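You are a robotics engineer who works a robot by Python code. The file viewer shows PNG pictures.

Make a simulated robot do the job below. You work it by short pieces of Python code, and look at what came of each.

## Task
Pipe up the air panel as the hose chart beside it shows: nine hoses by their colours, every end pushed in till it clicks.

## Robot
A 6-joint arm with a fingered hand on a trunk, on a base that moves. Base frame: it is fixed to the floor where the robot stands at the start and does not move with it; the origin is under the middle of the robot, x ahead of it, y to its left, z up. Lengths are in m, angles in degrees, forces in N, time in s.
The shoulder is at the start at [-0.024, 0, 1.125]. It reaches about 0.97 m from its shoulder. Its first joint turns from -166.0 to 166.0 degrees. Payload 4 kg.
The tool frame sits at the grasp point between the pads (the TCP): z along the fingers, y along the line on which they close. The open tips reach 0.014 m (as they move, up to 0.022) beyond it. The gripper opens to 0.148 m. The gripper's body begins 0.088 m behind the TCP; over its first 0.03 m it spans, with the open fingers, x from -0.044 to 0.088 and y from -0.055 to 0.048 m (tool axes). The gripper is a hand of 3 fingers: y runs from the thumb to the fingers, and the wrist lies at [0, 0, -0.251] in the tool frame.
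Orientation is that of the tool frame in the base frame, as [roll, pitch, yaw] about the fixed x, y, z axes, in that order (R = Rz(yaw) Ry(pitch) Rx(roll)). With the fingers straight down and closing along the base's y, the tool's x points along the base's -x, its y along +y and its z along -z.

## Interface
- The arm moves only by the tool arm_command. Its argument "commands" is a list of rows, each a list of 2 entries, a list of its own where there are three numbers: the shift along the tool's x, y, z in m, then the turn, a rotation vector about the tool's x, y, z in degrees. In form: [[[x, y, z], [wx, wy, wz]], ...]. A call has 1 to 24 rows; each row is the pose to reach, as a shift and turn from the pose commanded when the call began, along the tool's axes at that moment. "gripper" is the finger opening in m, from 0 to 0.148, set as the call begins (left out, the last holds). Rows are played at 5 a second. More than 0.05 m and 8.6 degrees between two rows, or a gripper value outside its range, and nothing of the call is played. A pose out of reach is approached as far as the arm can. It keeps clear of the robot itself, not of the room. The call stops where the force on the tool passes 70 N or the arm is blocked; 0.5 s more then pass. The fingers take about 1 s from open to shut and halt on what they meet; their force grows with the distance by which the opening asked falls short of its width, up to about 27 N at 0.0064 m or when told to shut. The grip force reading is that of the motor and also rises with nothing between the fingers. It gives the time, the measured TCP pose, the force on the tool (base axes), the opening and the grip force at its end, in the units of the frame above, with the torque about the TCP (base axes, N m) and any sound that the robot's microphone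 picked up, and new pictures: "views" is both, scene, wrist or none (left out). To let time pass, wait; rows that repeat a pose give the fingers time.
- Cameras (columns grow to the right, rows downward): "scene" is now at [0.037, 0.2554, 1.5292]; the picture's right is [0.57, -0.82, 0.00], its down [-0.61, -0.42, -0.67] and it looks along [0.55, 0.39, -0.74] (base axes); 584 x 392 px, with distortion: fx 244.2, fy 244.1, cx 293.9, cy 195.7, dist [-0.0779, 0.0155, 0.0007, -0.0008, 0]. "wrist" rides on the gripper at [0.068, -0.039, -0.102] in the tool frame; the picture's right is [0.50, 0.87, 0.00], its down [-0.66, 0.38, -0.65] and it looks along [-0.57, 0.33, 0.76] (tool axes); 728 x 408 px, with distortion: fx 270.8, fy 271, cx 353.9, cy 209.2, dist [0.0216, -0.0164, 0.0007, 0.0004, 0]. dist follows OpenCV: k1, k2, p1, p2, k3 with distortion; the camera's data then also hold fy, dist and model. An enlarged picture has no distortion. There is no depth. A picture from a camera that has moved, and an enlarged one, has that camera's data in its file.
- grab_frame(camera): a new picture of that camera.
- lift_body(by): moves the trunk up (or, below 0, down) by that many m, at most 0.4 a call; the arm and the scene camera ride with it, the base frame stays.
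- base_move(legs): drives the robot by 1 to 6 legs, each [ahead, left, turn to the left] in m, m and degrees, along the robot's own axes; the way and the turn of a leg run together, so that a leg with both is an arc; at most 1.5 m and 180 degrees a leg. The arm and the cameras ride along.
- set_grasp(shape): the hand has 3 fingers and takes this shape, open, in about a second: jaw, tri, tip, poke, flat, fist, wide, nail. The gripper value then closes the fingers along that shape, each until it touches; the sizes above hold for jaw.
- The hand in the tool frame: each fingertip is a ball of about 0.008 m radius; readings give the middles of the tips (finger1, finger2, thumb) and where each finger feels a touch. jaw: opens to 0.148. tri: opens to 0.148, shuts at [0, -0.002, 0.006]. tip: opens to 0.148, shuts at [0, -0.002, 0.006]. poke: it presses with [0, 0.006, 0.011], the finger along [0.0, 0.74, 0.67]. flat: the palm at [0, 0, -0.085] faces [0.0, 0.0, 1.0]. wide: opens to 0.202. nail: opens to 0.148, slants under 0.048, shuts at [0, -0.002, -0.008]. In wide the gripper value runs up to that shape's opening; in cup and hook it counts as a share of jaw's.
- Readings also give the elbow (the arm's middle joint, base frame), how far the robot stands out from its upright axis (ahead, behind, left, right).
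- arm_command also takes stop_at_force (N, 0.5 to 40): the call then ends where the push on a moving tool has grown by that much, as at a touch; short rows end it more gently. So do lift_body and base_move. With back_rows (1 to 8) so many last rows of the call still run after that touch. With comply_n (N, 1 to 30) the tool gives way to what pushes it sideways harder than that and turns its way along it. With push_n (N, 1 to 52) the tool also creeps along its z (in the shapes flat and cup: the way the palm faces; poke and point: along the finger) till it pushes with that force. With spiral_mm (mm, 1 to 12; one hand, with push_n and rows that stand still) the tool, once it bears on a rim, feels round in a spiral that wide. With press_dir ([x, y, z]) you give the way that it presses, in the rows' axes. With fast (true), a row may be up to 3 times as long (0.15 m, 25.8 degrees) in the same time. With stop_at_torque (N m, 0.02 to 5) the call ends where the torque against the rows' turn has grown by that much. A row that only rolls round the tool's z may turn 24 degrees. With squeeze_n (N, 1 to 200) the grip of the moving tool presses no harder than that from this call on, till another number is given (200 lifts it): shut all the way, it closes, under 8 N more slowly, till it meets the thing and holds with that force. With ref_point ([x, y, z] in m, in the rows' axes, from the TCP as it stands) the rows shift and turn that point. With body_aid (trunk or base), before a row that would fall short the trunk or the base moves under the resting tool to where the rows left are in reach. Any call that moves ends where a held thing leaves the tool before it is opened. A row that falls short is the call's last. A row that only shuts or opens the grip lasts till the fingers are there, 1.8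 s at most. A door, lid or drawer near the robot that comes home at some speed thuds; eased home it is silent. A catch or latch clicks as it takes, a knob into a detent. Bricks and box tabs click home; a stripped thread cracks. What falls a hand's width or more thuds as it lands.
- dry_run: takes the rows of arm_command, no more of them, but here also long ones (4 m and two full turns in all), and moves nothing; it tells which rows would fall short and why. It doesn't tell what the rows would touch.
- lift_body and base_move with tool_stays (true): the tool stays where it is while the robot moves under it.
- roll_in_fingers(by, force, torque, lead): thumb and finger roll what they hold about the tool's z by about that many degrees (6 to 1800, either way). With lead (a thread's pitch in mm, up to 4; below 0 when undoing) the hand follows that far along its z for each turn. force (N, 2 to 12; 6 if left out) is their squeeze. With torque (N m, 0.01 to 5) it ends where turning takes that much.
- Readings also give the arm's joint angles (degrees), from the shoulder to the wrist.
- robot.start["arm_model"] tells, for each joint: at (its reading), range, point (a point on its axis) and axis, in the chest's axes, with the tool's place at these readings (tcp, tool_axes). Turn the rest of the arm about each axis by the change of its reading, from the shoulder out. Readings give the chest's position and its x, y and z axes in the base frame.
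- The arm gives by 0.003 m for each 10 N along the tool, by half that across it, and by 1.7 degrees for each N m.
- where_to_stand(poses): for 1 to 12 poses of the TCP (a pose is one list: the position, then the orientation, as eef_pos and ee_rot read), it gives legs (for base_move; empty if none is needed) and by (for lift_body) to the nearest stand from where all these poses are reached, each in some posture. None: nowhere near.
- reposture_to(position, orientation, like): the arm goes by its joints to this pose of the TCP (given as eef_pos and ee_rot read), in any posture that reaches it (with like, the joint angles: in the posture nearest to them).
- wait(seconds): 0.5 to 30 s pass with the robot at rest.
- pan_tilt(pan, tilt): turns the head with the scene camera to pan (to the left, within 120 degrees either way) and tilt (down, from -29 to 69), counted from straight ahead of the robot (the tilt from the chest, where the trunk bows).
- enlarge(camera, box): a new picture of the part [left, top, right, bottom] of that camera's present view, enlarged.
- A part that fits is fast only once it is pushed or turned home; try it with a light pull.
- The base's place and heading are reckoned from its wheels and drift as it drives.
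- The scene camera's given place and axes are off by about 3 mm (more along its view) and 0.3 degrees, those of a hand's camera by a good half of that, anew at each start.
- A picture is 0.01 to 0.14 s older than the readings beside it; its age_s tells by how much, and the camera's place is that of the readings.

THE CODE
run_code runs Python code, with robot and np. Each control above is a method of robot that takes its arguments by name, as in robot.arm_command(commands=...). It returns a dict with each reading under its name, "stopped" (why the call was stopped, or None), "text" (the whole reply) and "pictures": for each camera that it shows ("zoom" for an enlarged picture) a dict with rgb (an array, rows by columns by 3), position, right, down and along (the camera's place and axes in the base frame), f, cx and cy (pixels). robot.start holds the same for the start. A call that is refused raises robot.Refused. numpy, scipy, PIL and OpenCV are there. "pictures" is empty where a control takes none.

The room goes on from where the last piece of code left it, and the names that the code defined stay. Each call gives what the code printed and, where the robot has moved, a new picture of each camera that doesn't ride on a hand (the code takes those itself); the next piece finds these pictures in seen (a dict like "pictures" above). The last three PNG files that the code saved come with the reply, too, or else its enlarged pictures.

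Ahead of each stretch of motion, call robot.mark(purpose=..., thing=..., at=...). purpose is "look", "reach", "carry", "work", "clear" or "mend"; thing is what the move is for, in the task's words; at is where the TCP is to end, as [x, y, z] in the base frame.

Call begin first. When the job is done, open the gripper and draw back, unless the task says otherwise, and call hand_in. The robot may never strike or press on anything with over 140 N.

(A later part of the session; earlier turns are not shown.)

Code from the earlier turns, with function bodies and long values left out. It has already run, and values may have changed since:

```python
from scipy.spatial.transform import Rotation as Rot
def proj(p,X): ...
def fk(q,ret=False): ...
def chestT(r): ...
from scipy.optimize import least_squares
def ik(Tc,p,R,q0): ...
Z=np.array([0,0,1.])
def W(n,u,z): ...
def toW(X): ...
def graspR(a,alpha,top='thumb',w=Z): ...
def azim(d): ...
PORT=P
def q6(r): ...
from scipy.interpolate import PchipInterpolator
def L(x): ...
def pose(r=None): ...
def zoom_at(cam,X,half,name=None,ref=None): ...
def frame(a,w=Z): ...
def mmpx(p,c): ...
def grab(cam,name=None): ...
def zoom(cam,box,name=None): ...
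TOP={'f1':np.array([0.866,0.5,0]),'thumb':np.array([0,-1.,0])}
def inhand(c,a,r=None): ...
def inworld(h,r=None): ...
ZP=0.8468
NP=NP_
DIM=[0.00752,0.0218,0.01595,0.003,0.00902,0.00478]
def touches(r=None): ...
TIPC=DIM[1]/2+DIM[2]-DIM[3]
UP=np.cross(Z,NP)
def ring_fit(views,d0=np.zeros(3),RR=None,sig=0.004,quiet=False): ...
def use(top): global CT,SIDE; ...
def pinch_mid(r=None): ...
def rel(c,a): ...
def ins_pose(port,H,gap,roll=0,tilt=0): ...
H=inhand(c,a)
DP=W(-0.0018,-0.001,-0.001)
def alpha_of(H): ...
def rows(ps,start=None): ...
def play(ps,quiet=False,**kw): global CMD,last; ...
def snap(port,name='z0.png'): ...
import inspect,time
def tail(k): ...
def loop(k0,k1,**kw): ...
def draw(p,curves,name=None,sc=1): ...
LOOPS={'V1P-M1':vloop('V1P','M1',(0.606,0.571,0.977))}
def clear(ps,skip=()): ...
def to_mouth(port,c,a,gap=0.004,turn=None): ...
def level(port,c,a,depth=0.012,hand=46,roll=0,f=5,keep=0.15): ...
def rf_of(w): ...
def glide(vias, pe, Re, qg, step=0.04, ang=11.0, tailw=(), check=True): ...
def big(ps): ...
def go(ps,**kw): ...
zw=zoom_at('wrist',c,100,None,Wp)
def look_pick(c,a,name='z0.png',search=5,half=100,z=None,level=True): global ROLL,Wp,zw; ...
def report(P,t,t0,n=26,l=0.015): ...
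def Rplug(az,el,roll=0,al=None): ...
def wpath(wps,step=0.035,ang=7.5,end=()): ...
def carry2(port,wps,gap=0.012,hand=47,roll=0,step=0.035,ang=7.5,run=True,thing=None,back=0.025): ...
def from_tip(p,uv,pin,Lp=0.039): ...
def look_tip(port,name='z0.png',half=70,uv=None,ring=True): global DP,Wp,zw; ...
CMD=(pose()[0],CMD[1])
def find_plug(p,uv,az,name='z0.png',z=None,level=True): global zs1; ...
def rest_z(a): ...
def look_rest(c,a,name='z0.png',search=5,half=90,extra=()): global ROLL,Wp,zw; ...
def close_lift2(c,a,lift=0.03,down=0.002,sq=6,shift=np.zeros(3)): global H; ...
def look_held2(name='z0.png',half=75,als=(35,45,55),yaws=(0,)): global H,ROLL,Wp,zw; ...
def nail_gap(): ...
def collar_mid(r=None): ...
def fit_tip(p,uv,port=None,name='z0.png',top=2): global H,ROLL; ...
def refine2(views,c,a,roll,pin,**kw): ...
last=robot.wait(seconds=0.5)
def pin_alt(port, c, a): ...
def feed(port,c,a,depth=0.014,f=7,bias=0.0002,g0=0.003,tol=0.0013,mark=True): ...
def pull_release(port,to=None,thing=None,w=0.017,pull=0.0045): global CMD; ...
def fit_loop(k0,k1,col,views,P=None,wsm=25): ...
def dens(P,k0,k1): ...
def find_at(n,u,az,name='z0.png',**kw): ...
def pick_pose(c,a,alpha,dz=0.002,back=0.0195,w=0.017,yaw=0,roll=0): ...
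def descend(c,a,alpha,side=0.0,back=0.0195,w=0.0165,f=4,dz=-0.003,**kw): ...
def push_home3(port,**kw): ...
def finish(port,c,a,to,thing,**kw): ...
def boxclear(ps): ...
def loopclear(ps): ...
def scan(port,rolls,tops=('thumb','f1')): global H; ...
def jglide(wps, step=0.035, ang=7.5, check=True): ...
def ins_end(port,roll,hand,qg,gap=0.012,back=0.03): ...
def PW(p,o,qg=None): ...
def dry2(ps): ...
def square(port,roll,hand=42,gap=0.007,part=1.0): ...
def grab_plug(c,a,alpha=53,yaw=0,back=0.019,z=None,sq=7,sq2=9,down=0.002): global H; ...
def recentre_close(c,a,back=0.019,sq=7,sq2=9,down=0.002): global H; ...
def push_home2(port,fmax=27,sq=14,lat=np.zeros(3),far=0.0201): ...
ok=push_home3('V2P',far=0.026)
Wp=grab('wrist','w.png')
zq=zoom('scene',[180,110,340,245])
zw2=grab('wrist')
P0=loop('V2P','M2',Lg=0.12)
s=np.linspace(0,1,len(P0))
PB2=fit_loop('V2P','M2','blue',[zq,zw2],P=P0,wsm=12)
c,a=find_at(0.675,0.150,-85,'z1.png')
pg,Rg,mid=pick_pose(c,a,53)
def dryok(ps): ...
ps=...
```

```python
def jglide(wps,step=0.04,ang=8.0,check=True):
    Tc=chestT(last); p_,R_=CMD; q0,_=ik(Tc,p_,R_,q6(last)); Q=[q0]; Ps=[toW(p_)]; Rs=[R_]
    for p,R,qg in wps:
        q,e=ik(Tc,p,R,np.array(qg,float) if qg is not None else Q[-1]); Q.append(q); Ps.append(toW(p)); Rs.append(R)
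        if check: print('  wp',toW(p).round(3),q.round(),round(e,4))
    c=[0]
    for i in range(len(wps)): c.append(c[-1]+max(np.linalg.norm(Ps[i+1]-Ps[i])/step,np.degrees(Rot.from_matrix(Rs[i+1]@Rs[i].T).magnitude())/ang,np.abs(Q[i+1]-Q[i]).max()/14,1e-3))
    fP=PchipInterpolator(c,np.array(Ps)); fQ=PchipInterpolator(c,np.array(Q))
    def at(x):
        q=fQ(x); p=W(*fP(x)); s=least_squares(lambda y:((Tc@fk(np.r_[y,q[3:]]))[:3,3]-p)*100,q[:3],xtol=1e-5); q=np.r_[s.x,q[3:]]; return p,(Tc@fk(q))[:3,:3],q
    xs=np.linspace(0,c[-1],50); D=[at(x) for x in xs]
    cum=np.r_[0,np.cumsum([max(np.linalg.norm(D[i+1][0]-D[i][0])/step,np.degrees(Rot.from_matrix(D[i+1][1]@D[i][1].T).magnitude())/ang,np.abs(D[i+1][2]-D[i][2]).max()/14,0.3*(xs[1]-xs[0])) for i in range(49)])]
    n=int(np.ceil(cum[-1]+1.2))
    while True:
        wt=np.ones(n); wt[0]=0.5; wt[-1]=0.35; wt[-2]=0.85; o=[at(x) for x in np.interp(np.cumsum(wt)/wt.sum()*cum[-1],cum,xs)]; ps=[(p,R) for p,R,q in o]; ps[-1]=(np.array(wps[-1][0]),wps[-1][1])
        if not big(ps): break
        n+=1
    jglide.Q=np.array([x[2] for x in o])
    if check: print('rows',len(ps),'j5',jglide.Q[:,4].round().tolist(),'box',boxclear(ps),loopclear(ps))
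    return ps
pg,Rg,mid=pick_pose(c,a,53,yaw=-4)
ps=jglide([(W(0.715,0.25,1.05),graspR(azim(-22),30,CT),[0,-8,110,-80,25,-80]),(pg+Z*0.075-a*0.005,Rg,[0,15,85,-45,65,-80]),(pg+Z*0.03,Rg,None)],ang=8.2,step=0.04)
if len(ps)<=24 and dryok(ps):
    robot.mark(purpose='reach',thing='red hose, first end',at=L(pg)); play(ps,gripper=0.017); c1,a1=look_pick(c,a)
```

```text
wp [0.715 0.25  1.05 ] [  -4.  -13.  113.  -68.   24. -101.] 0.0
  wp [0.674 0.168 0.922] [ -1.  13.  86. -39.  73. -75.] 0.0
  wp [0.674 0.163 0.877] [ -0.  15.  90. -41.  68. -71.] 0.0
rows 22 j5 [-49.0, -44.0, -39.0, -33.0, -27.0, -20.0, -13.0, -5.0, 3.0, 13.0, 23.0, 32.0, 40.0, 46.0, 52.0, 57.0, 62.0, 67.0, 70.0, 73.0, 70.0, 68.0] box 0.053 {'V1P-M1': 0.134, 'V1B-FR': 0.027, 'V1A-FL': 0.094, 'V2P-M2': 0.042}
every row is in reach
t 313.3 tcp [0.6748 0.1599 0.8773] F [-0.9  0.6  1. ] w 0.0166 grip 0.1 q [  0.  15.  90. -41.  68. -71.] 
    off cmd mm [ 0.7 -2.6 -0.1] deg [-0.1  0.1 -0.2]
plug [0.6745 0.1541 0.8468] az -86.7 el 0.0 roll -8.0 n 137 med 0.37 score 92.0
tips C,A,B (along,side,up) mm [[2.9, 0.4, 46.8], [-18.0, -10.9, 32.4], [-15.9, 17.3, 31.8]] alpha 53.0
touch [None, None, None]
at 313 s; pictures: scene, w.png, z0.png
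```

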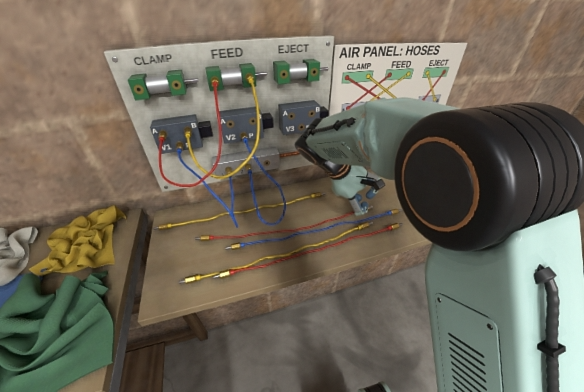

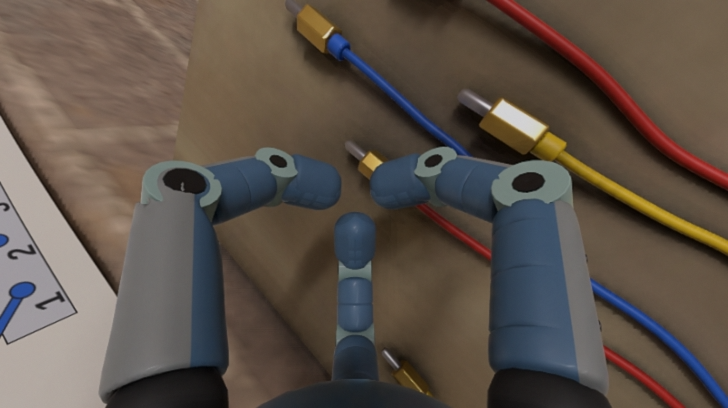

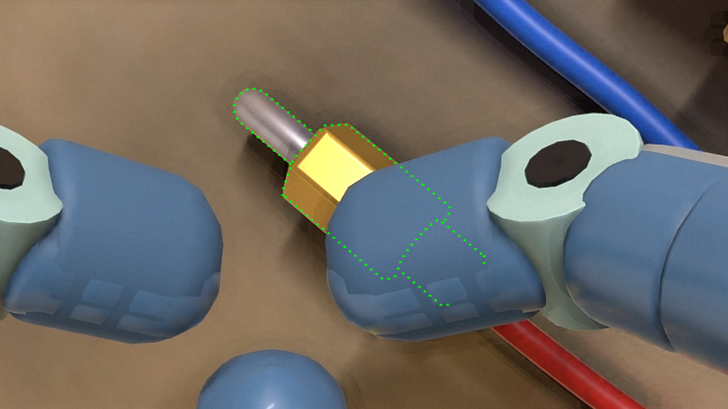

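```python
def grab_plug(c,a,alpha=53,yaw=0,roll=0,back=0.019,z=None,sq=7,sq2=9,down=0.002):
    global H
    descend(c,a,alpha,yaw=yaw,back=back,roll=roll)
    c,a=look_pick(c,a,search=4,name='z1.png',z=c[2] if z is None else z,level=abs(a[2])<0.03)
    A=frame(a); m=np.array([(pinch_mid()-c)@v for v in A])
    if not(-0.0215<m[0]<-0.0172 and abs(m[1])<0.003 and m[2]<0.0062): print('not closing',m); return c,a,False
    p_,R_=CMD; play([(p_-Z*down,R_)]*3,gripper=0.0,squeeze_n=sq); rel(c,a); H=inhand(c,a); p_,R_=CMD
    play([(p_+Z*d,R_) for d in (0.005,0.013,0.023,0.032)],squeeze_n=sq2); print(last['fingertips'],last.get('touch'),nail_gap())
    c,a=look_held2(); return c,a,True
c2,a2,ok=grab_plug(c1,a1,alpha=55,yaw=-3,roll=-4)
```

```text
t 315.4 tcp [0.6761 0.1646 0.8493] F [ 0.2 -0.1  2.2] w 0.0169 grip 0.0 q [  1.  18.  89. -38.  68. -75.] | stopped in row 7: the force on the tool changed by as much a
    off cmd mm [3.2 1.1 0. ] deg [0.2 0.1 0.2]
tips C,A,B (along,side,up) mm [[-0.9, 1.7, 18.5], [-22.1, -10.1, 5.0], [-20.4, 16.2, 4.3]] alpha 55.5
touch [None, None, [-32.1, 36.0, -5.4]]
plug [0.6746 0.1559 0.8468] az -88.7 el 0.0 roll 20.0 n 203 med 0.32 score 128.0
tips C,A,B (along,side,up) mm [[0.9, 1.4, 18.5], [-19.9, -11.1, 4.9], [-19.1, 15.2, 4.4]] alpha 55.3
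touch [None, None, [-31.5, 34.7, -5.3]]
t 316.4 tcp [0.6738 0.1656 0.8488] F [-0.   0.4  3.1] w 0.0092 grip 7.0 q [  1.  18.  89. -38.  67. -75.] 
    off cmd mm [0.9 2.1 1.5] deg [0.1 0.2 0.2]
tips C,A,B (along,side,up) mm [[-6.0, -0.6, 16.2], [-18.9, -11.6, 5.0], [-18.5, 10.7, 4.6]] alpha 55.2
touch [[-5.9, 1.2, 7.2], [-15.0, -4.2, -0.9], [-13.7, 4.0, -0.1]]
t 317.7 tcp [0.6732 0.1637 0.8802] F [ 0.  -0.4 -0.3] w 0.0067 grip 7.1 q [  1.  16.  87. -37.  71. -78.] 
    off cmd mm [0.3 0.3 0.9] deg [0.1 0.2 0.2]
[[0.01, 0.0054, -0.0083], [-0.0103, 0.0042, -0.0096], [-0.0001, -0.0098, -0.0089]] [[0.0039, 0.0059, -0.0031], [-0.0036, 0.0062, -0.003], [0.0043, -0.0046, -0.0024]] 0.007506663706334526
plug [0.6743 0.1568 0.8778] az -88.1 el -14.3 roll 58.0 n 70 med 1.18 score 27.0 pin along -13.7 off 1.0 
plug [0.6727 0.1583 0.8823] az -87.4 el 9.0 roll 25.0 n 41 med 0.43 score 24.0 pin along -12.0 off 1.0 
tips C,A,B (along,side,up) mm [[-7.6, -0.8, 13.8], [-17.6, -10.5, 1.9], [-16.9, 9.8, 3.7]] alpha 41.0
touch [[-6.3, -5.3, 5.6], [-13.7, -4.5, -1.9], [-13.5, 3.0, -2.1]]
at 318 s; pictures: scene, z1.png, w.png, z0.png
```

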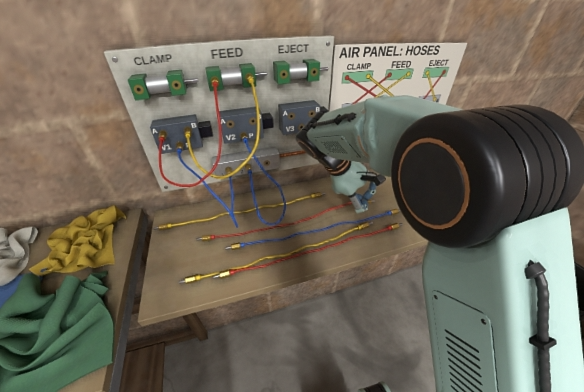

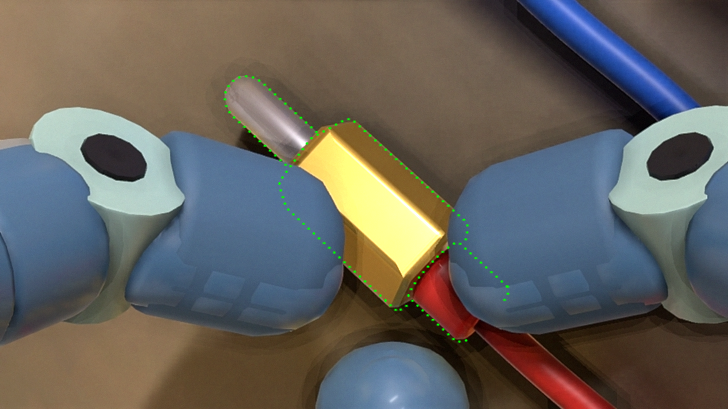

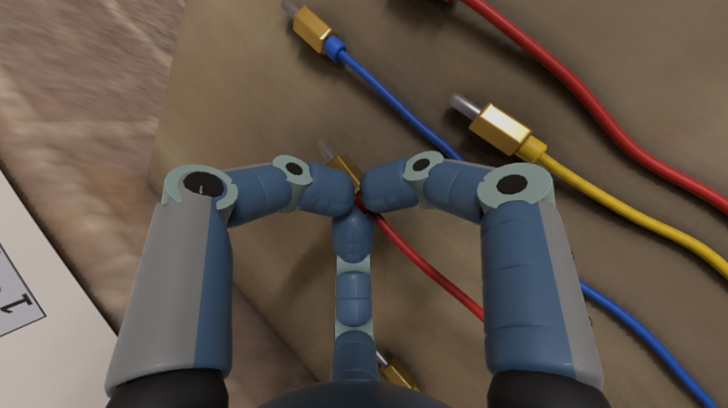

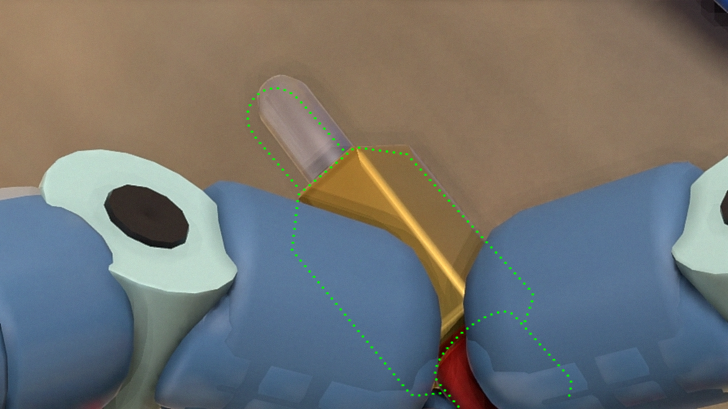

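```python
def fit_auto(p,uv0,port=None,name='z0.png',span=1,px=2.2):
    pin=collar_mid(); al0=-0.0095 if nail_gap()>0.012 else -0.0155; k=mmpx(p,pin)*px; res=[]
    for dx in range(-span,span+1):
        for dy in range(-span,span+1):
            c,a=from_tip(p,np.array(uv0)+[dx*k,dy*k],pin,TIPC-al0); res.append(refine2([p],c,a,0.2,pin,rngs=(1.3,0.9),al0=al0))
    b=max(res,key=lambda r:r[0]); return fit_tip(p,proj(p,b[1]+b[2]*TIPC),port,name,top=1)
def look_held2(name='z0.png',half=75):
    global zw,Wp
    p_,R_=pose(); pin=collar_mid(); Wp=grab('wrist','w.png'); zw=zoom_at('wrist',pin+0.022*(R_@(0.7*TOP[CT]+[0,0,0.7])),half,None,Wp)
    a=R_@(0.68*TOP[CT]+np.array([0,0,0.733])); return fit_auto(zw,proj(zw,pin+a*0.04),None,name,span=2)
def look_tip(port,name='z0.png',half=70,uv=None,ring=True,span=2):
    global Wp,zw,DP
    Wp=grab('wrist','w.png'); c,a=inworld(H); zw=zoom_at('wrist',c+a*0.012,half,None,Wp)
    if ring: DP=ring_fit([(port,zoom_at('wrist',PORT[port]+DP,61,None,Wp))],DP)
    if uv is not None: return fit_tip(zw,uv,port,name,top=1)
    return fit_auto(zw,proj(zw,c+a*TIPC),port,name,span=span)
t0=time.time(); c2,a2=look_held2(); print(time.time()-t0)
for roll in (70,80,90):
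    for dz in (0,0.006,0.012):
      for gp in (0.012,0.025):
        pe,Re=ins_pose(PORT['V2A']+DP,H,gp,roll=roll,tilt=max(0,alpha_of(H)-39)); x=[(pe-UP*d+Z*dz,Re) for d in np.arange(0,0.11,0.01)]; lc=loopclear(x); print(roll,dz,gp,lc['V1B-FR'],lc['V2P-M2'],lc['V1A-FL'],boxclear(x))
```

```text
plug [0.6764 0.1545 0.873 ] az -85.4 el -26.3 roll 6.0 n 90 med 0.28 score 71.0 pin along -17.7 off 2.1 
tips C,A,B (along,side,up) mm [[-14.7, -2.5, 15.0], [-22.5, -11.6, 1.1], [-21.1, 8.6, 3.4]] alpha 29.5
touch [[-12.0, -7.0, 7.1], [-17.6, -5.8, -1.7], [-17.0, 1.7, -1.8]]
32.421061277389526
70 0 0.012 -0.028 -0.001 -0.0 0.038
70 0 0.025 -0.019 0.005 -0.007 0.051
70 0.006 0.012 -0.027 0.005 -0.005 0.038
70 0.006 0.025 -0.018 0.01 -0.009 0.051
70 0.012 0.012 -0.025 0.011 -0.008 0.039
70 0.012 0.025 -0.016 0.015 -0.007 0.051
80 0 0.012 -0.023 -0.002 0.003 0.038
80 0 0.025 -0.016 0.003 -0.0 0.051
80 0.006 0.012 -0.024 0.003 0.0 0.038
80 0.006 0.025 -0.016 0.008 -0.001 0.051
80 0.012 0.012 -0.024 0.009 -0.001 0.038
80 0.012 0.025 -0.016 0.013 -0.001 0.051
90 0 0.012 -0.017 -0.002 0.01 0.038
90 0 0.025 -0.012 0.002 0.008 0.051
90 0.006 0.012 -0.019 0.003 0.009 0.038
90 0.006 0.025 -0.014 0.008 0.008 0.051
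90 0.012 0.012 -0.021 0.009 0.008 0.038
90 0.012 0.025 -0.014 0.012 0.007 0.051
at 318 s; pictures: w.png, z0.png
```

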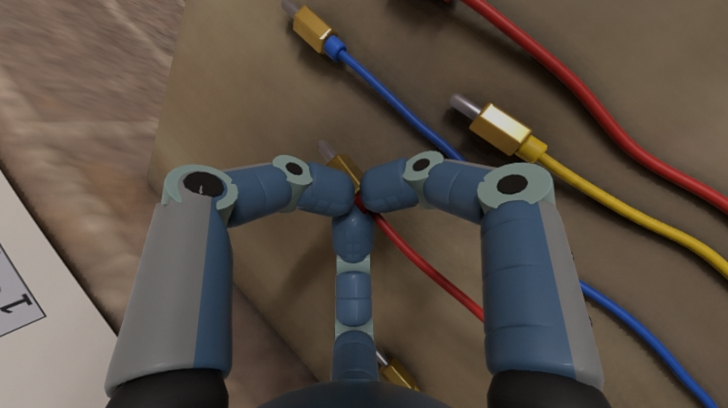

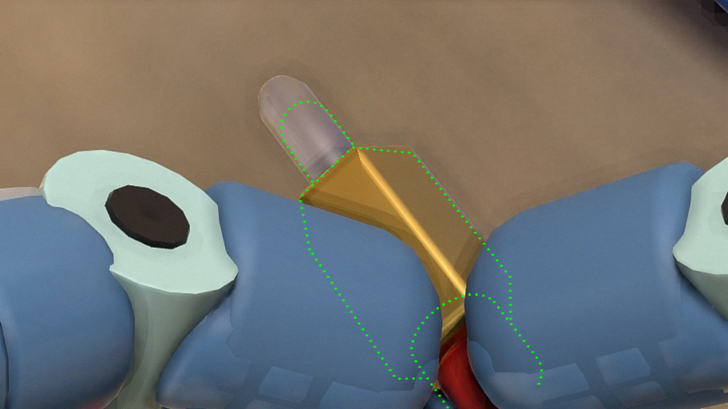

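```python
def look_held2(name='z0.png',half=75):
    global zw,Wp
    p_,R_=pose(); pin=collar_mid(); Wp=grab('wrist','w.png'); zw=zoom_at('wrist',pin+0.022*(R_@(0.7*TOP[CT]+[0,0,0.7])),half,None,Wp)
    return fit_tip(zw,(278,104),None,name,top=1)
def look_tip(port,name='z0.png',half=70,uv=None,ring=True):
    global Wp,zw,DP
    Wp=grab('wrist','w.png'); c,a=inworld(H); zw=zoom_at('wrist',c+a*0.012,half,None,Wp)
    if ring: DP=ring_fit([(port,zoom_at('wrist',PORT[port]+DP,61,None,Wp))],DP)
    return fit_tip(zw,uv if uv is not None else proj(zw,c+a*TIPC),port,name,top=1)
c2,a2=fit_tip(zw,(283,99),None,top=3)
for roll in (80,90,100):
    for dz in (0,0.006):
      for gp in (0.012,0.025):
        pe,Re=ins_pose(PORT['V2A']+DP,H,gp,roll=roll,tilt=max(0,alpha_of(H)-39)); x=[(pe-UP*d+Z*dz,Re) for d in np.arange(0,0.11,0.01)]; lc=loopclear(x); print(roll,dz,gp,lc['V1B-FR'],lc['V2P-M2'],lc['V1A-FL'],boxclear(x))
```

```text
plug [0.6751 0.156  0.876 ] az -91.7 el -15.8 roll 17.0 n 132 med 0.52 score 73.0 pin along -14.8 off 2.5 
plug [0.6749 0.1561 0.8761] az -91.4 el -15.7 roll 19.0 n 134 med 0.51 score 71.0 pin along -14.8 off 2.3 
plug [0.6743 0.1561 0.8766] az -90.9 el -15.0 roll 41.0 n 130 med 0.58 score 70.0 pin along -14.6 off 1.5 
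tips C,A,B (along,side,up) mm [[-9.2, -2.1, 15.0], [-18.2, -12.4, 2.8], [-18.8, 7.9, 4.6]] alpha 39.2
touch [[-7.4, -6.5, 6.9], [-14.6, -6.2, -0.8], [-14.8, 1.3, -1.2]]
80 0 0.012 -0.008 -0.008 0.012 0.027
80 0 0.025 -0.012 -0.005 0.009 0.04
80 0.006 0.012 -0.013 -0.003 0.01 0.027
80 0.006 0.025 -0.012 0.001 0.008 0.04
90 0 0.012 -0.0 -0.009 0.019 0.027
90 0 0.025 -0.009 -0.007 0.017 0.04
90 0.006 0.012 -0.004 -0.005 0.018 0.027
90 0.006 0.025 -0.012 -0.001 0.016 0.04
100 0 0.012 0.005 -0.008 0.027 0.027
100 0 0.025 -0.004 -0.007 0.024 0.04
100 0.006 0.012 0.0 -0.005 0.025 0.027
100 0.006 0.025 -0.008 -0.001 0.023 0.04
at 318 s; pictures: z0.png
```

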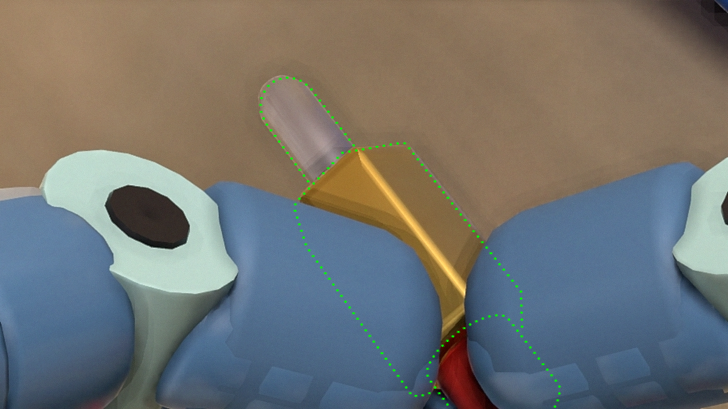

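```python
qg=[0,2,108,-56,-50,-46]; pe,Re=ins_pose(PORT['V2A']+DP,H,0.013,roll=92,tilt=max(0,alpha_of(H)-39))
wA=[PW((0.685,0.15,1.03),(-78,12)),PW((0.705,0.14,1.20),(-66,28)),PW((0.725,0.16,1.275),(-52,30))]
wB=[PW((0.73,0.22,1.215),(-35,22)),(pe-UP*0.11+Z*0.016-NP*0.008,Re,[15,0,110,-60,-60,-45]),(pe-UP*0.03+Z*0.008-NP*0.004,Re,qg),(pe+Z*0.001,Re,qg)]
ps=jglide(wA+wB,step=0.035); k=int(np.argmax([p[2] for p,R in ps]))+1; print(k,len(ps))
def run2(ps,k,purpose,thing,at):
    chk=[ps[k//3],ps[2*k//3],ps[k-1]]+ps[k:]; chk=chk[:24]
    if not dryok(chk): return False
    robot.mark(purpose=purpose,thing=thing,at=L(at)); play(ps[:k])
    if last['stopped']: return False
    play(ps[k:]); print(last['fingertips'],last.get('touch'),nail_gap()); return not last['stopped']
if run2(ps,k,'carry','red hose, first end, to V2 A',pe+NP*0.029):
    c3,a3=look_tip('V2A'); pin_alt('V2A',c3,a3); Sp=grab('scene'); zoom('scene',[150,90,450,291],'z1.png');
```

```text
wp [0.685 0.15  1.03 ] [ -7.   7.  92. -68.  77. -72.] 0.0
  wp [0.705 0.14  1.2  ] [ -8.  -1.  86. -83.  73. -85.] 0.0
  wp [0.725 0.16  1.275] [ -7.  -6.  81. -80.  60. -97.] 0.0
  wp [0.73  0.22  1.215] [  -9.  -12.   93.  -71.   45. -102.] 0.0
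  wp [0.745 0.364 1.105] [ 17.  -1. 113. -64. -65. -39.] 0.0
  wp [0.749 0.444 1.097] [  4.  -2. 115. -55. -55. -47.] 0.0
  wp [0.754 0.474 1.09 ] [ -1.  -1. 115. -51. -52. -51.] 0.0
rows 33 j5 [72.0, 74.0, 75.0, 76.0, 77.0, 76.0, 76.0, 75.0, 74.0, 73.0, 69.0, 63.0, 56.0, 51.0, 45.0, 35.0, 24.0, 14.0, 5.0, -5.0, -13.0, -22.0, -30.0, -37.0, -44.0, -51.0, -57.0, -62.0, -65.0, -61.0, -57.0, -54.0, -52.0] box 0.028 {'V1P-M1': 0.066, 'V1B-FR': -0.006, 'V1A-FL': 0.02, 'V2P-M2': -0.0}
12 33
every row is in reach
t 320.7 tcp [0.7249 0.1523 1.2728] F [-0.3 -0.3 -0.3] w 0.0073 grip 8.8 q [ -7.  -4.  79. -80.  63. -96.] 
    off cmd mm [ 2.7 -1.6  3.6] deg [ 0. -0. -0.]
t 325.4 tcp [0.7539 0.4749 1.092 ] F [-0.2 -0.4  0.1] w 0.0073 grip 9.3 q [ -1.  -1. 114. -51. -53. -51.] 
    off cmd mm [0.4 1.  2.2] deg [ 0.2 -0.2  0.4]
[[0.0099, 0.006, -0.0084], [-0.0103, 0.0042, -0.0096], [-0.0001, -0.0098, -0.0089]] [[0.004, 0.0064, -0.0041], [-0.0041, 0.0074, -0.0028], [0.0027, -0.0048, -0.002]] 0.008264381404557753
panel offset mm [-1.3  0.5 -0.4] [('V2A', 70)] rms 0.13
plug [0.7656 0.4766 1.0919] az -1.0 el -0.2 roll 15.0 n 83 med 0.38 score 63.0 pin along -18.9 off 0.2 tip gap 0.0093 left 0.0009 up 0.0017
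tips C,A,B (along,side,up) mm [[-12.2, 0.3, 15.1], [-21.7, -10.0, 2.7], [-22.0, 10.2, 4.8]] alpha 40.0
touch [[-10.1, -2.5, 6.8], [-18.8, -4.0, -0.4], [-18.7, 4.1, -2.0]]
by touch: scale 0.998 tip gap 0.0095 left 0.0007 up 0.0015
at 326 s; pictures: scene, w.png, z0.png, z1.png
```

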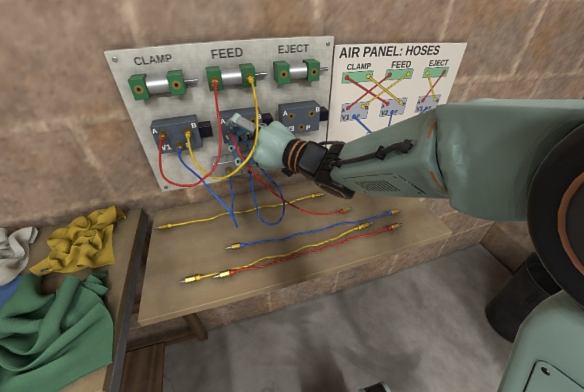

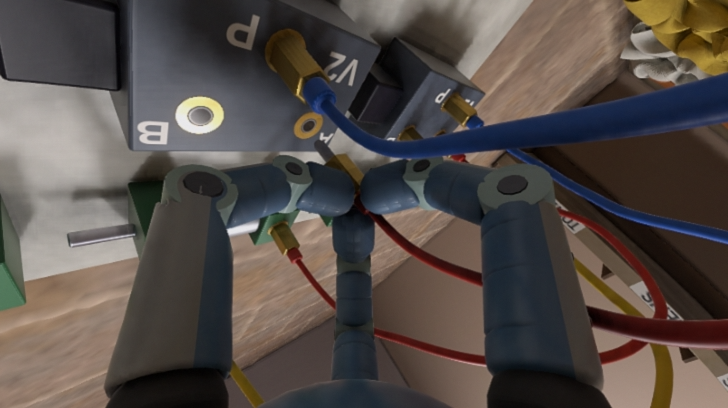

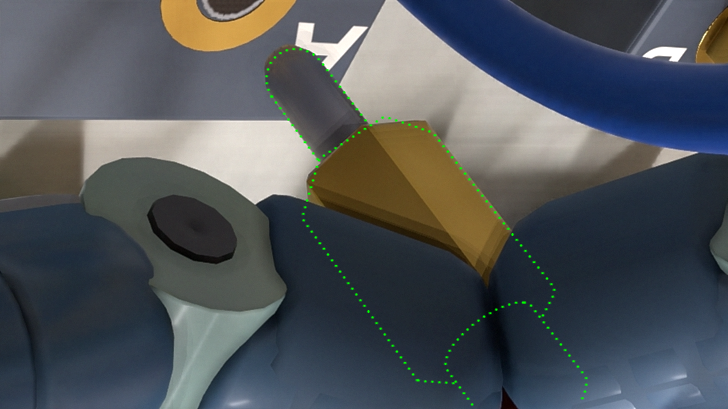

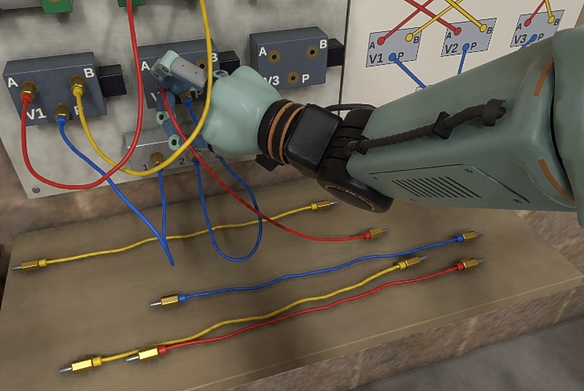

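```python
def finish(port,c,a,to,thing,**kw):
    c,a=feed(port,c,a,**kw); d=(c+a*TIPC-(PORT[port]+DP))@NP+DIM[3]
    if d<0.008: print('shallow',d); snap(port,'z0.png'); return False
    if not push_home3(port,far=0.023): print('no snap'); return False
    pull_release(port,to=to,thing=thing); return True
ok=finish('V2A',c3,a3,W(0.738,0.375,1.105),'red hose end in V2 A')
Sp=grab('scene'); zq=zoom('scene',[150,90,450,291],'z2.png'); Wp=grab('wrist','w.png')
```

```text
tip gap 0.0018 left -0.0011 up -0.0002
t 328.2 tcp [0.7749 0.4733 1.0878] F [-7.   0.3 -0.2] w 0.0026 grip 8.9 q [ -1.   2. 111. -51. -52. -50.] 
    off cmd mm [-0.6 -0.1 -0.6] deg [ 0.2 -0.2  0.2]
tip gap -0.0118 left -0.0007 up -0.0025
[[0.0108, 0.0038, -0.0075], [-0.0102, 0.0036, -0.0072], [0.0006, -0.0061, -0.0113]] [[0.0036, 0.0053, -0.0036], [-0.0041, 0.0045, -0.0023], [0.0001, -0.0007, -0.0061]]
collar off axis mm [-0.  -1.5 -2.1]
t 330.3 tcp [0.7809 0.4738 1.0886] F [-10.   -1.9  -1. ] w 0.0026 grip 14.0 q [ -1.   3. 110. -51. -52. -50.] | stopped in row 8: the force on the tool changed by as much a
   !! heard: snap
    off cmd mm [-0.  -0.4 -1.1] deg [ 0.2 -0.2 -0. ]
touch vs port [[-0.0262, 0.001, -0.0051], [-0.0251, -0.0005, 0.0041], [-0.025, -0.0049, -0.0015]] [[0.0099, 0.0048, -0.0082], [-0.0104, 0.0039, -0.0086], [0.0002, -0.0055, -0.0114]]
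t 331.2 tcp [0.7795 0.4745 1.0887] F [ 3.6 -1.3 -2.6] w 0.0022 grip 14.2 q [ -1.   2. 110. -51. -52. -50.] 
    off cmd mm [ 7.7  0.2 -1. ] deg [ 0.2 -0.  -0.1]
pull N 3.6 touch [[-0.0264, 0.0022, -0.0053], [-0.026, 0.0003, 0.004], [-0.0253, -0.0042, -0.0021]]
t 333.0 tcp [0.7444 0.3759 1.1066] F [-0.4 -0.3 -0.1] w 0.0208 grip 0.0 q [ 15.  -2. 113. -63. -64. -39.] 
    off cmd mm [6.4 0.9 1.6] deg [ 0.2 -0.1 -0.1]
at 333 s; pictures: scene, z1.png, z2.png, w.png
```

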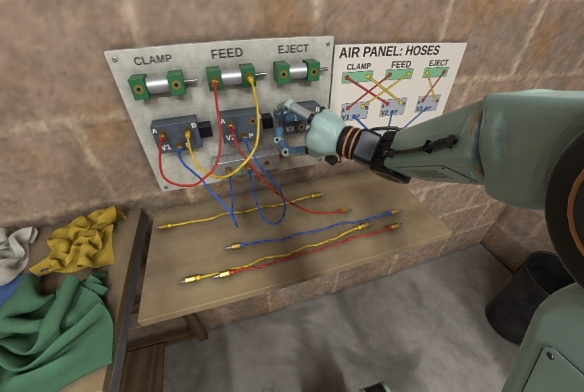

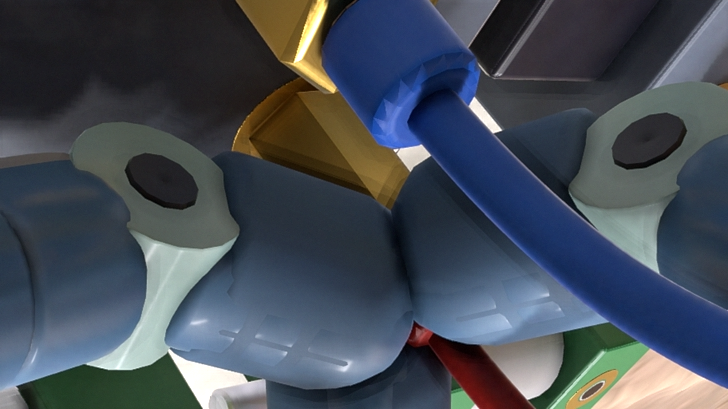

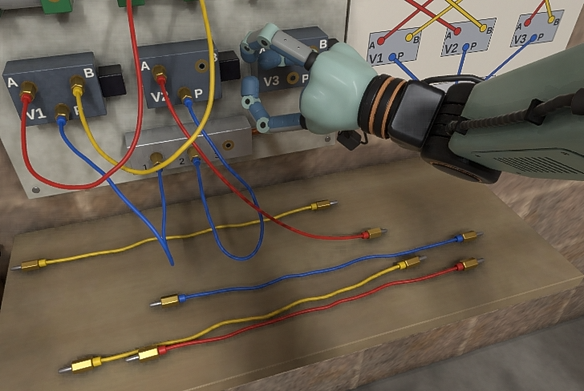

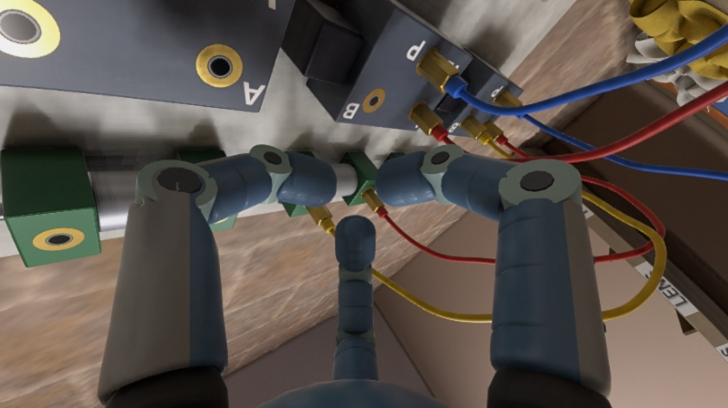

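```python
c,a=find_plug(zq,(373,233),-78,'z1.png')
pg,Rg,mid=pick_pose(c,a,53)
ps=jglide([(W(0.72,0.26,1.07),graspR(azim(-20),30,CT),[0,-8,110,-70,22,-90]),(pg+Z*0.075-a*0.005,Rg,[0,15,85,-45,65,-80]),(pg+Z*0.03,Rg,None)],ang=8.3,step=0.04)
if len(ps)<=24 and dryok(ps):
    robot.mark(purpose='reach',thing='red hose, second end',at=L(pg)); play(ps,gripper=0.017); c1,a1=look_rest(c,a)
```

```text
plug [0.6887 0.2124 0.8468] az -90.8 el -0.0 roll 15.0 n 138 med 0.48 score 77.0
  wp [0.72 0.26 1.07] [  -4.  -14.  110.  -61.   24. -109.] 0.0
  wp [0.689 0.226 0.922] [ -8.  16.  82. -39.  78. -71.] 0.0
  wp [0.689 0.221 0.877] [ -7.  18.  86. -40.  73. -67.] 0.0
rows 24 j5 [-61.0, -56.0, -51.0, -46.0, -41.0, -35.0, -29.0, -22.0, -15.0, -6.0, 3.0, 14.0, 25.0, 35.0, 43.0, 50.0, 56.0, 62.0, 67.0, 72.0, 76.0, 78.0, 75.0, 73.0] box 0.039 {'V1P-M1': 0.123, 'V1B-FR': -0.003, 'V1A-FL': 0.065, 'V2P-M2': 0.024}
every row is in reach
t 338.1 tcp [0.6892 0.2216 0.8756] F [-0.2  0.7  0.3] w 0.0165 grip 0.1 q [ -7.  18.  86. -40.  73. -67.] 
    off cmd mm [ 0.4  1.  -1.8] deg [-0.   0.  -0.1]
plug [0.6873 0.2147 0.8485] az -82.1 el -9.9 roll 22.0 score 114.0
tips C,A,B (along,side,up) mm [[-5.6, 2.8, 42.9], [-24.6, -7.7, 25.4], [-20.9, 18.5, 25.1]] alpha 43.7
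touch [None, None, None]
at 338 s; pictures: scene, z1.png, w.png, z0.png
```

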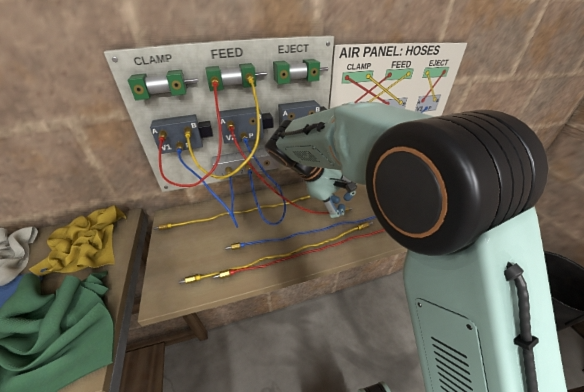

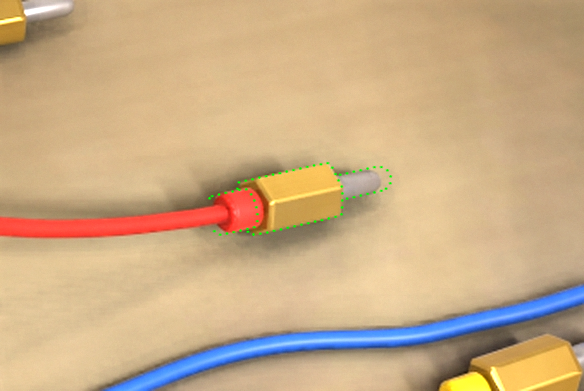

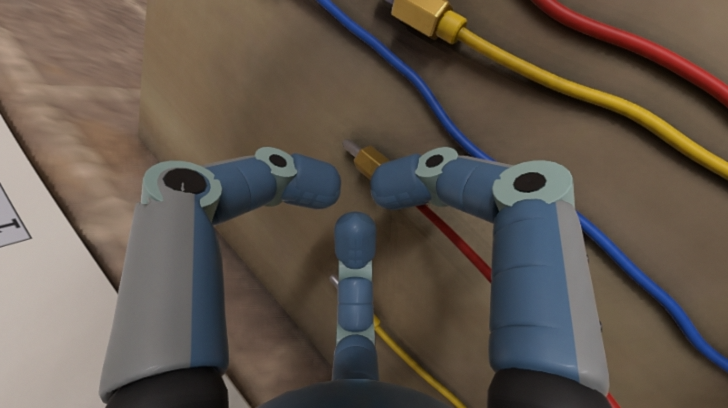

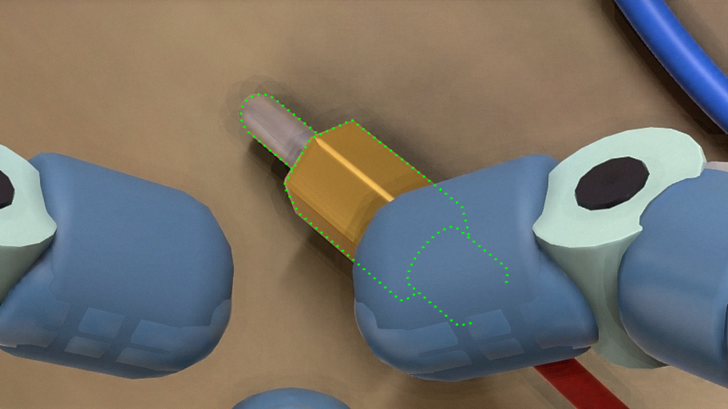

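```python
def grab_plug(c,a,alpha=53,yaw=0,roll=0,back=0.019,z=None,sq=7,sq2=9,down=0.002,dz=-0.003):
    global H
    descend(c,a,alpha,yaw=yaw,back=back,roll=roll,dz=dz)
    c,a=look_pick(c,a,search=4,name='z1.png',z=c[2] if z is None else z,level=abs(a[2])<0.03)
    A=frame(a); m=np.array([(pinch_mid()-c)@v for v in A])
    if not(-0.0215<m[0]<-0.0172 and abs(m[1])<0.003 and m[2]<0.0062): print('not closing',m); return c,a,False
    p_,R_=CMD; play([(p_-Z*down,R_)]*3,gripper=0.0,squeeze_n=sq); rel(c,a); H=inhand(c,a); p_,R_=CMD
    play([(p_+Z*d,R_) for d in (0.005,0.013,0.023,0.032)],squeeze_n=sq2); print(last['fingertips'],last.get('touch'),nail_gap())
    c,a=look_held2(); return c,a,True
c2,a2,ok=grab_plug(c1,a1,alpha=47,dz=0.0015,down=0.0005)
```

```text
t 339.8 tcp [0.6846 0.2201 0.8507] F [-0.3 -0.3  1.4] w 0.0165 grip 0.1 q [ -5.  15.  93. -39.  63. -73.] 
    off cmd mm [-1.5 -1.2 -0.2] deg [-0.   0.1 -0.3]
tips C,A,B (along,side,up) mm [[0.7, -1.6, 18.1], [-17.8, -14.9, 2.0], [-17.9, 11.6, 1.5]] alpha 47.0
touch [None, None, None]
plug [0.6842 0.2167 0.8485] az -83.2 el -12.3 roll 13.0 n 199 med 0.55 score 113.0
tips C,A,B (along,side,up) mm [[2.3, 1.3, 18.7], [-15.2, -12.3, 1.7], [-15.8, 14.2, 1.3]] alpha 44.6
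touch [None, None, None]
not closing [-0.0155  0.0009  0.0015]
at 340 s; pictures: scene, w.png, z1.png
```

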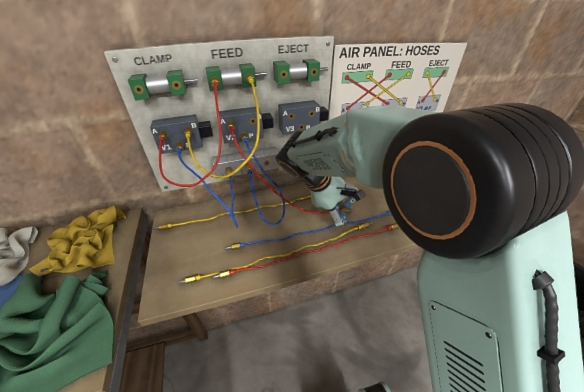

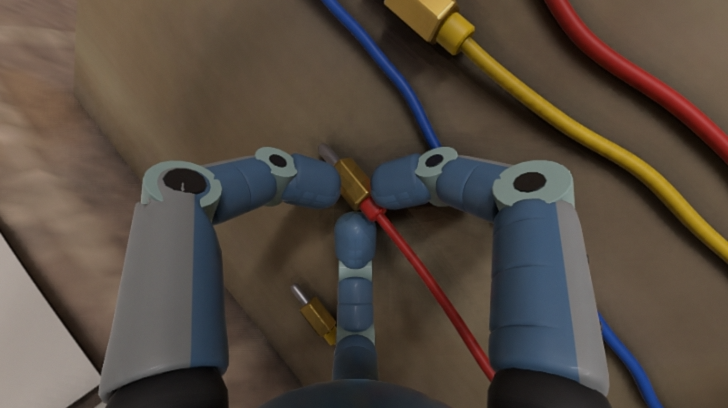

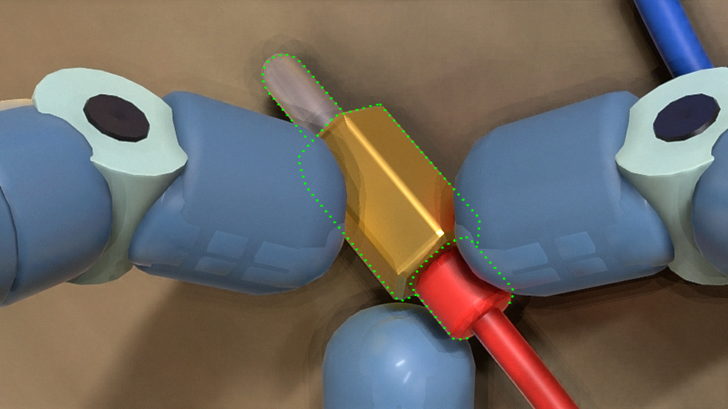

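```python
def recentre_close(c,a,back=0.019,sq=7,sq2=9,down=0.002,up=0.0015):
    global H
    A=frame(a); m=np.array([(pinch_mid()-c)@v for v in A]); d=-A[1]*m[1]+A[0]*(-back-m[0]); p_,R_=CMD
    play([(p_+d*0.7+Z*up,R_),(p_+d,R_)],quiet=True); rel(c,a); p_,R_=CMD
    play([(p_-Z*down,R_)]*3,gripper=0.0,squeeze_n=sq); rel(c,a); H=inhand(c,a); p_,R_=CMD
    play([(p_+Z*d,R_) for d in (0.005,0.013,0.023,0.032)],squeeze_n=sq2); print(last['fingertips'],last.get('touch'),nail_gap())
    return look_held2()
c2,a2=recentre_close(c2,a2,back=0.0182,down=0.0,up=0.0003)
```

```text
tips C,A,B (along,side,up) mm [[-1.7, 1.5, 19.5], [-19.2, -12.1, 2.5], [-19.8, 14.4, 2.1]] alpha 44.6
touch [None, None, None]
t 341.8 tcp [0.6843 0.2238 0.8524] F [-0.6  0.   0.1] w 0.0086 grip 7.2 q [ -6.  15.  93. -39.  63. -72.] 
    off cmd mm [-0.6 -0.   0.9] deg [-0.2  0.2 -0.2]
tips C,A,B (along,side,up) mm [[-7.7, 1.5, 16.1], [-17.3, -11.3, 3.5], [-17.6, 11.6, 3.5]] alpha 44.4
touch [[-6.1, 1.0, 7.0], [-11.6, -6.2, 1.0], [-10.7, 6.7, -0.2]]
t 343.0 tcp [0.6832 0.2228 0.8821] F [-0.5 -0.7 -0.1] w 0.008 grip 6.1 q [ -6.  13.  92. -38.  66. -76.] 
    off cmd mm [-1.6 -1.  -1.4] deg [-0.   0.1  0.3]
[[0.0112, 0.0062, -0.0081], [-0.0108, 0.006, -0.0078], [0.0, -0.0103, -0.0093]] [[0.0066, 0.0042, -0.0036], [-0.0062, 0.0036, -0.0026], [-0.0016, -0.0049, -0.0015]] 0.012853015210447702
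plug [0.6857 0.2159 0.877 ] az -84.9 el -23.5 roll 3.0 n 124 med 0.66 score 67.0 pin along -13.5 off 2.8 
tips C,A,B (along,side,up) mm [[-10.6, -1.8, 15.5], [-18.1, -13.6, 1.2], [-18.8, 8.4, 1.0]] alpha 33.5
touch [[-7.1, -0.1, 6.7], [-13.5, -8.7, 0.4], [-12.9, 4.1, 0.2]]
at 343 s; pictures: scene, w.png, z0.png
```

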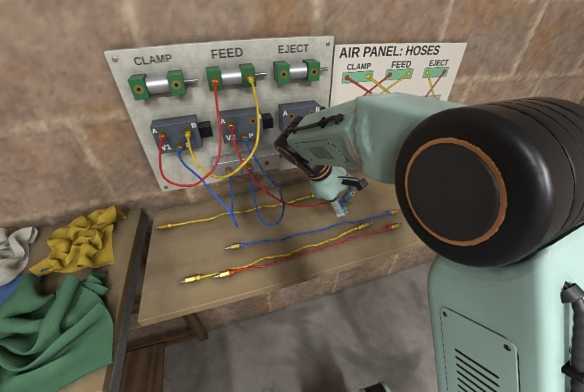

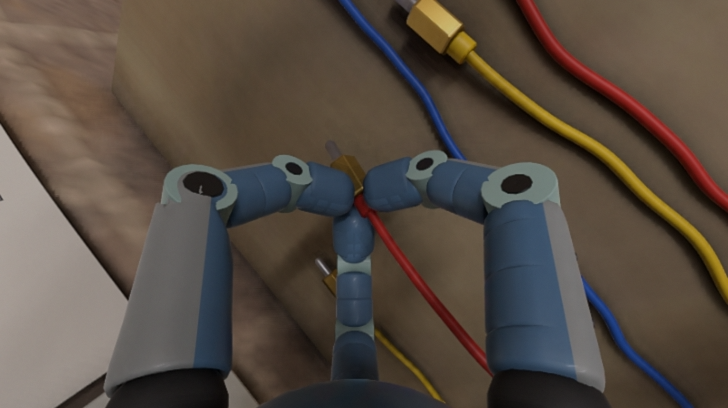

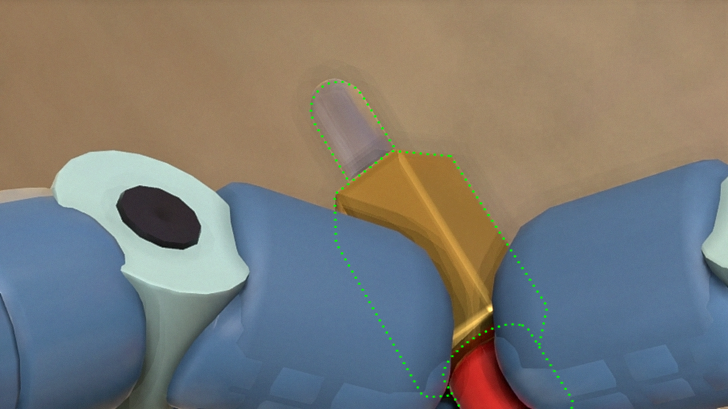

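```python
for roll in (10,0,-15,-30):
    pe,Re=ins_pose(PORT['CL']+DP,H,-0.018,roll=roll); q,e=ik(chestT(last),pe,Re,np.array([-40,15,50,-45,57,-130.])); print(roll,q.round(),round(e,4))
wps=[((0.64,0.27,0.97),(-68,-5)),((0.57,0.38,1.08),(-42,5)),((0.56,0.52,1.165),(-15,8)),((0.62,0.625,1.20),(0,5,-10))]
ps=carry2('CL',wps,run=False,roll=-15,hand=45,step=0.038)
```

```text
10 [ -42.   13.   57.  -43.   51. -128.] 0.0
0 [ -44.   17.   51.  -47.   59. -134.] 0.0
-15 [ -47.   23.   42.  -55.   69. -145.] 0.0
-30 [ -50.   29.   34.  -63.   77. -156.] 0.0
q min [ -70.  -16.   52.  -77.   67. -139.] max [ -8.  17. 115. -42.  85. -67.] maxstep [ 7.  6. 10.  7.  4.  8.]
rows 20 clear (min,row,end) {'V1P-M1': (np.float64(0.122), 6, np.float64(0.122)), 'V1B-FR': (np.float64(-0.005), 1, np.float64(0.098)), 'V1A-FL': (np.float64(0.052), 2, np.float64(0.082)), 'V2P-M2': (np.float64(0.024), 1, np.float64(0.193))} max n 0.772 min z 0.891
every row is in reach
fingertips at the last pose, as now bent (base frame): [[0.595, 0.768, 1.19], [0.589, 0.789, 1.184], [0.599, 0.784, 1.2]]
at 343 s; pictures: scene
```

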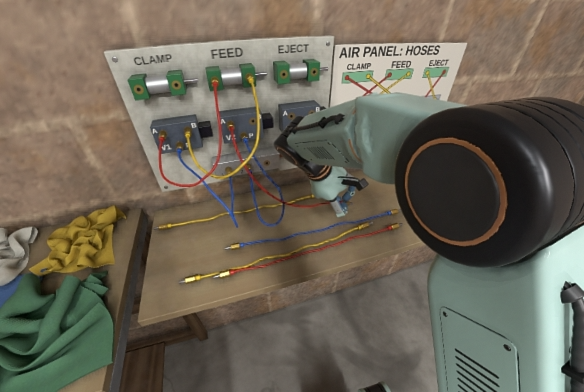

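```python
wps=[((0.63,0.245,0.96),(-62,-8)),((0.565,0.37,1.08),(-40,5)),((0.56,0.52,1.165),(-15,8)),((0.62,0.625,1.20),(0,5,-12))]
ps=carry2('CL',wps,roll=-20,hand=45,step=0.036,thing='red hose, second end, to CLAMP left'); print(last['fingertips'],last.get('touch'),nail_gap())
c3,a3=look_tip('CL'); pin_alt('CL',c3,a3); Sp=grab('scene'); zoom('scene',[110,60,350,221],'z1.png');
```

```text
q min [ -70.  -19.   49.  -78.   63. -143.] max [ -7.  19. 119. -41.  84. -72.] maxstep [ 7.  6. 10.  6.  5.  8.]
rows 22 clear (min,row,end) {'V1P-M1': (np.float64(0.122), 21, np.float64(0.122)), 'V1B-FR': (np.float64(0.015), 0, np.float64(0.102)), 'V1A-FL': (np.float64(0.078), 1, np.float64(0.085)), 'V2P-M2': (np.float64(0.036), 0, np.float64(0.195))} max n 0.772 min z 0.888
t 348.0 tcp [0.7544 0.6359 1.1873] F [ 0.7 -0.9 -0.6] w 0.0084 grip 9.1 q [ -51.   19.   50.  -60.   71. -142.] 
    off cmd mm [-1.2  0.4 -1.1] deg [0.1 0.  0. ]
[[0.0112, 0.0062, -0.0081], [-0.0103, 0.0058, -0.0085], [-0.0001, -0.0087, -0.0096]] [[0.0071, 0.0039, -0.0048], [-0.0053, 0.0043, -0.0046], [0.0036, -0.003, -0.0026]] 0.012408061895396881
panel offset mm [-2.5  1.3 -1.4] [('CL', 72)] rms 0.06
plug [0.7605 0.6362 1.1858] az 1.3 el -3.1 roll 29.0 n 116 med 0.67 score 62.0 pin along -12.7 off 2.0 tip gap 0.0144 left -0.0004 up -0.0006
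tips C,A,B (along,side,up) mm [[-10.0, -0.5, 13.5], [-16.3, -11.8, -0.0], [-16.5, 9.7, 0.5]] alpha 31.1
touch [[-6.9, -4.2, 5.0], [-12.3, -7.7, 0.2], [-12.4, 4.7, -0.2]]
by touch: scale 0.982 tip gap 0.016 left -0.001 up 0.0013
at 348 s; pictures: scene, w.png, z0.png, z1.png
```

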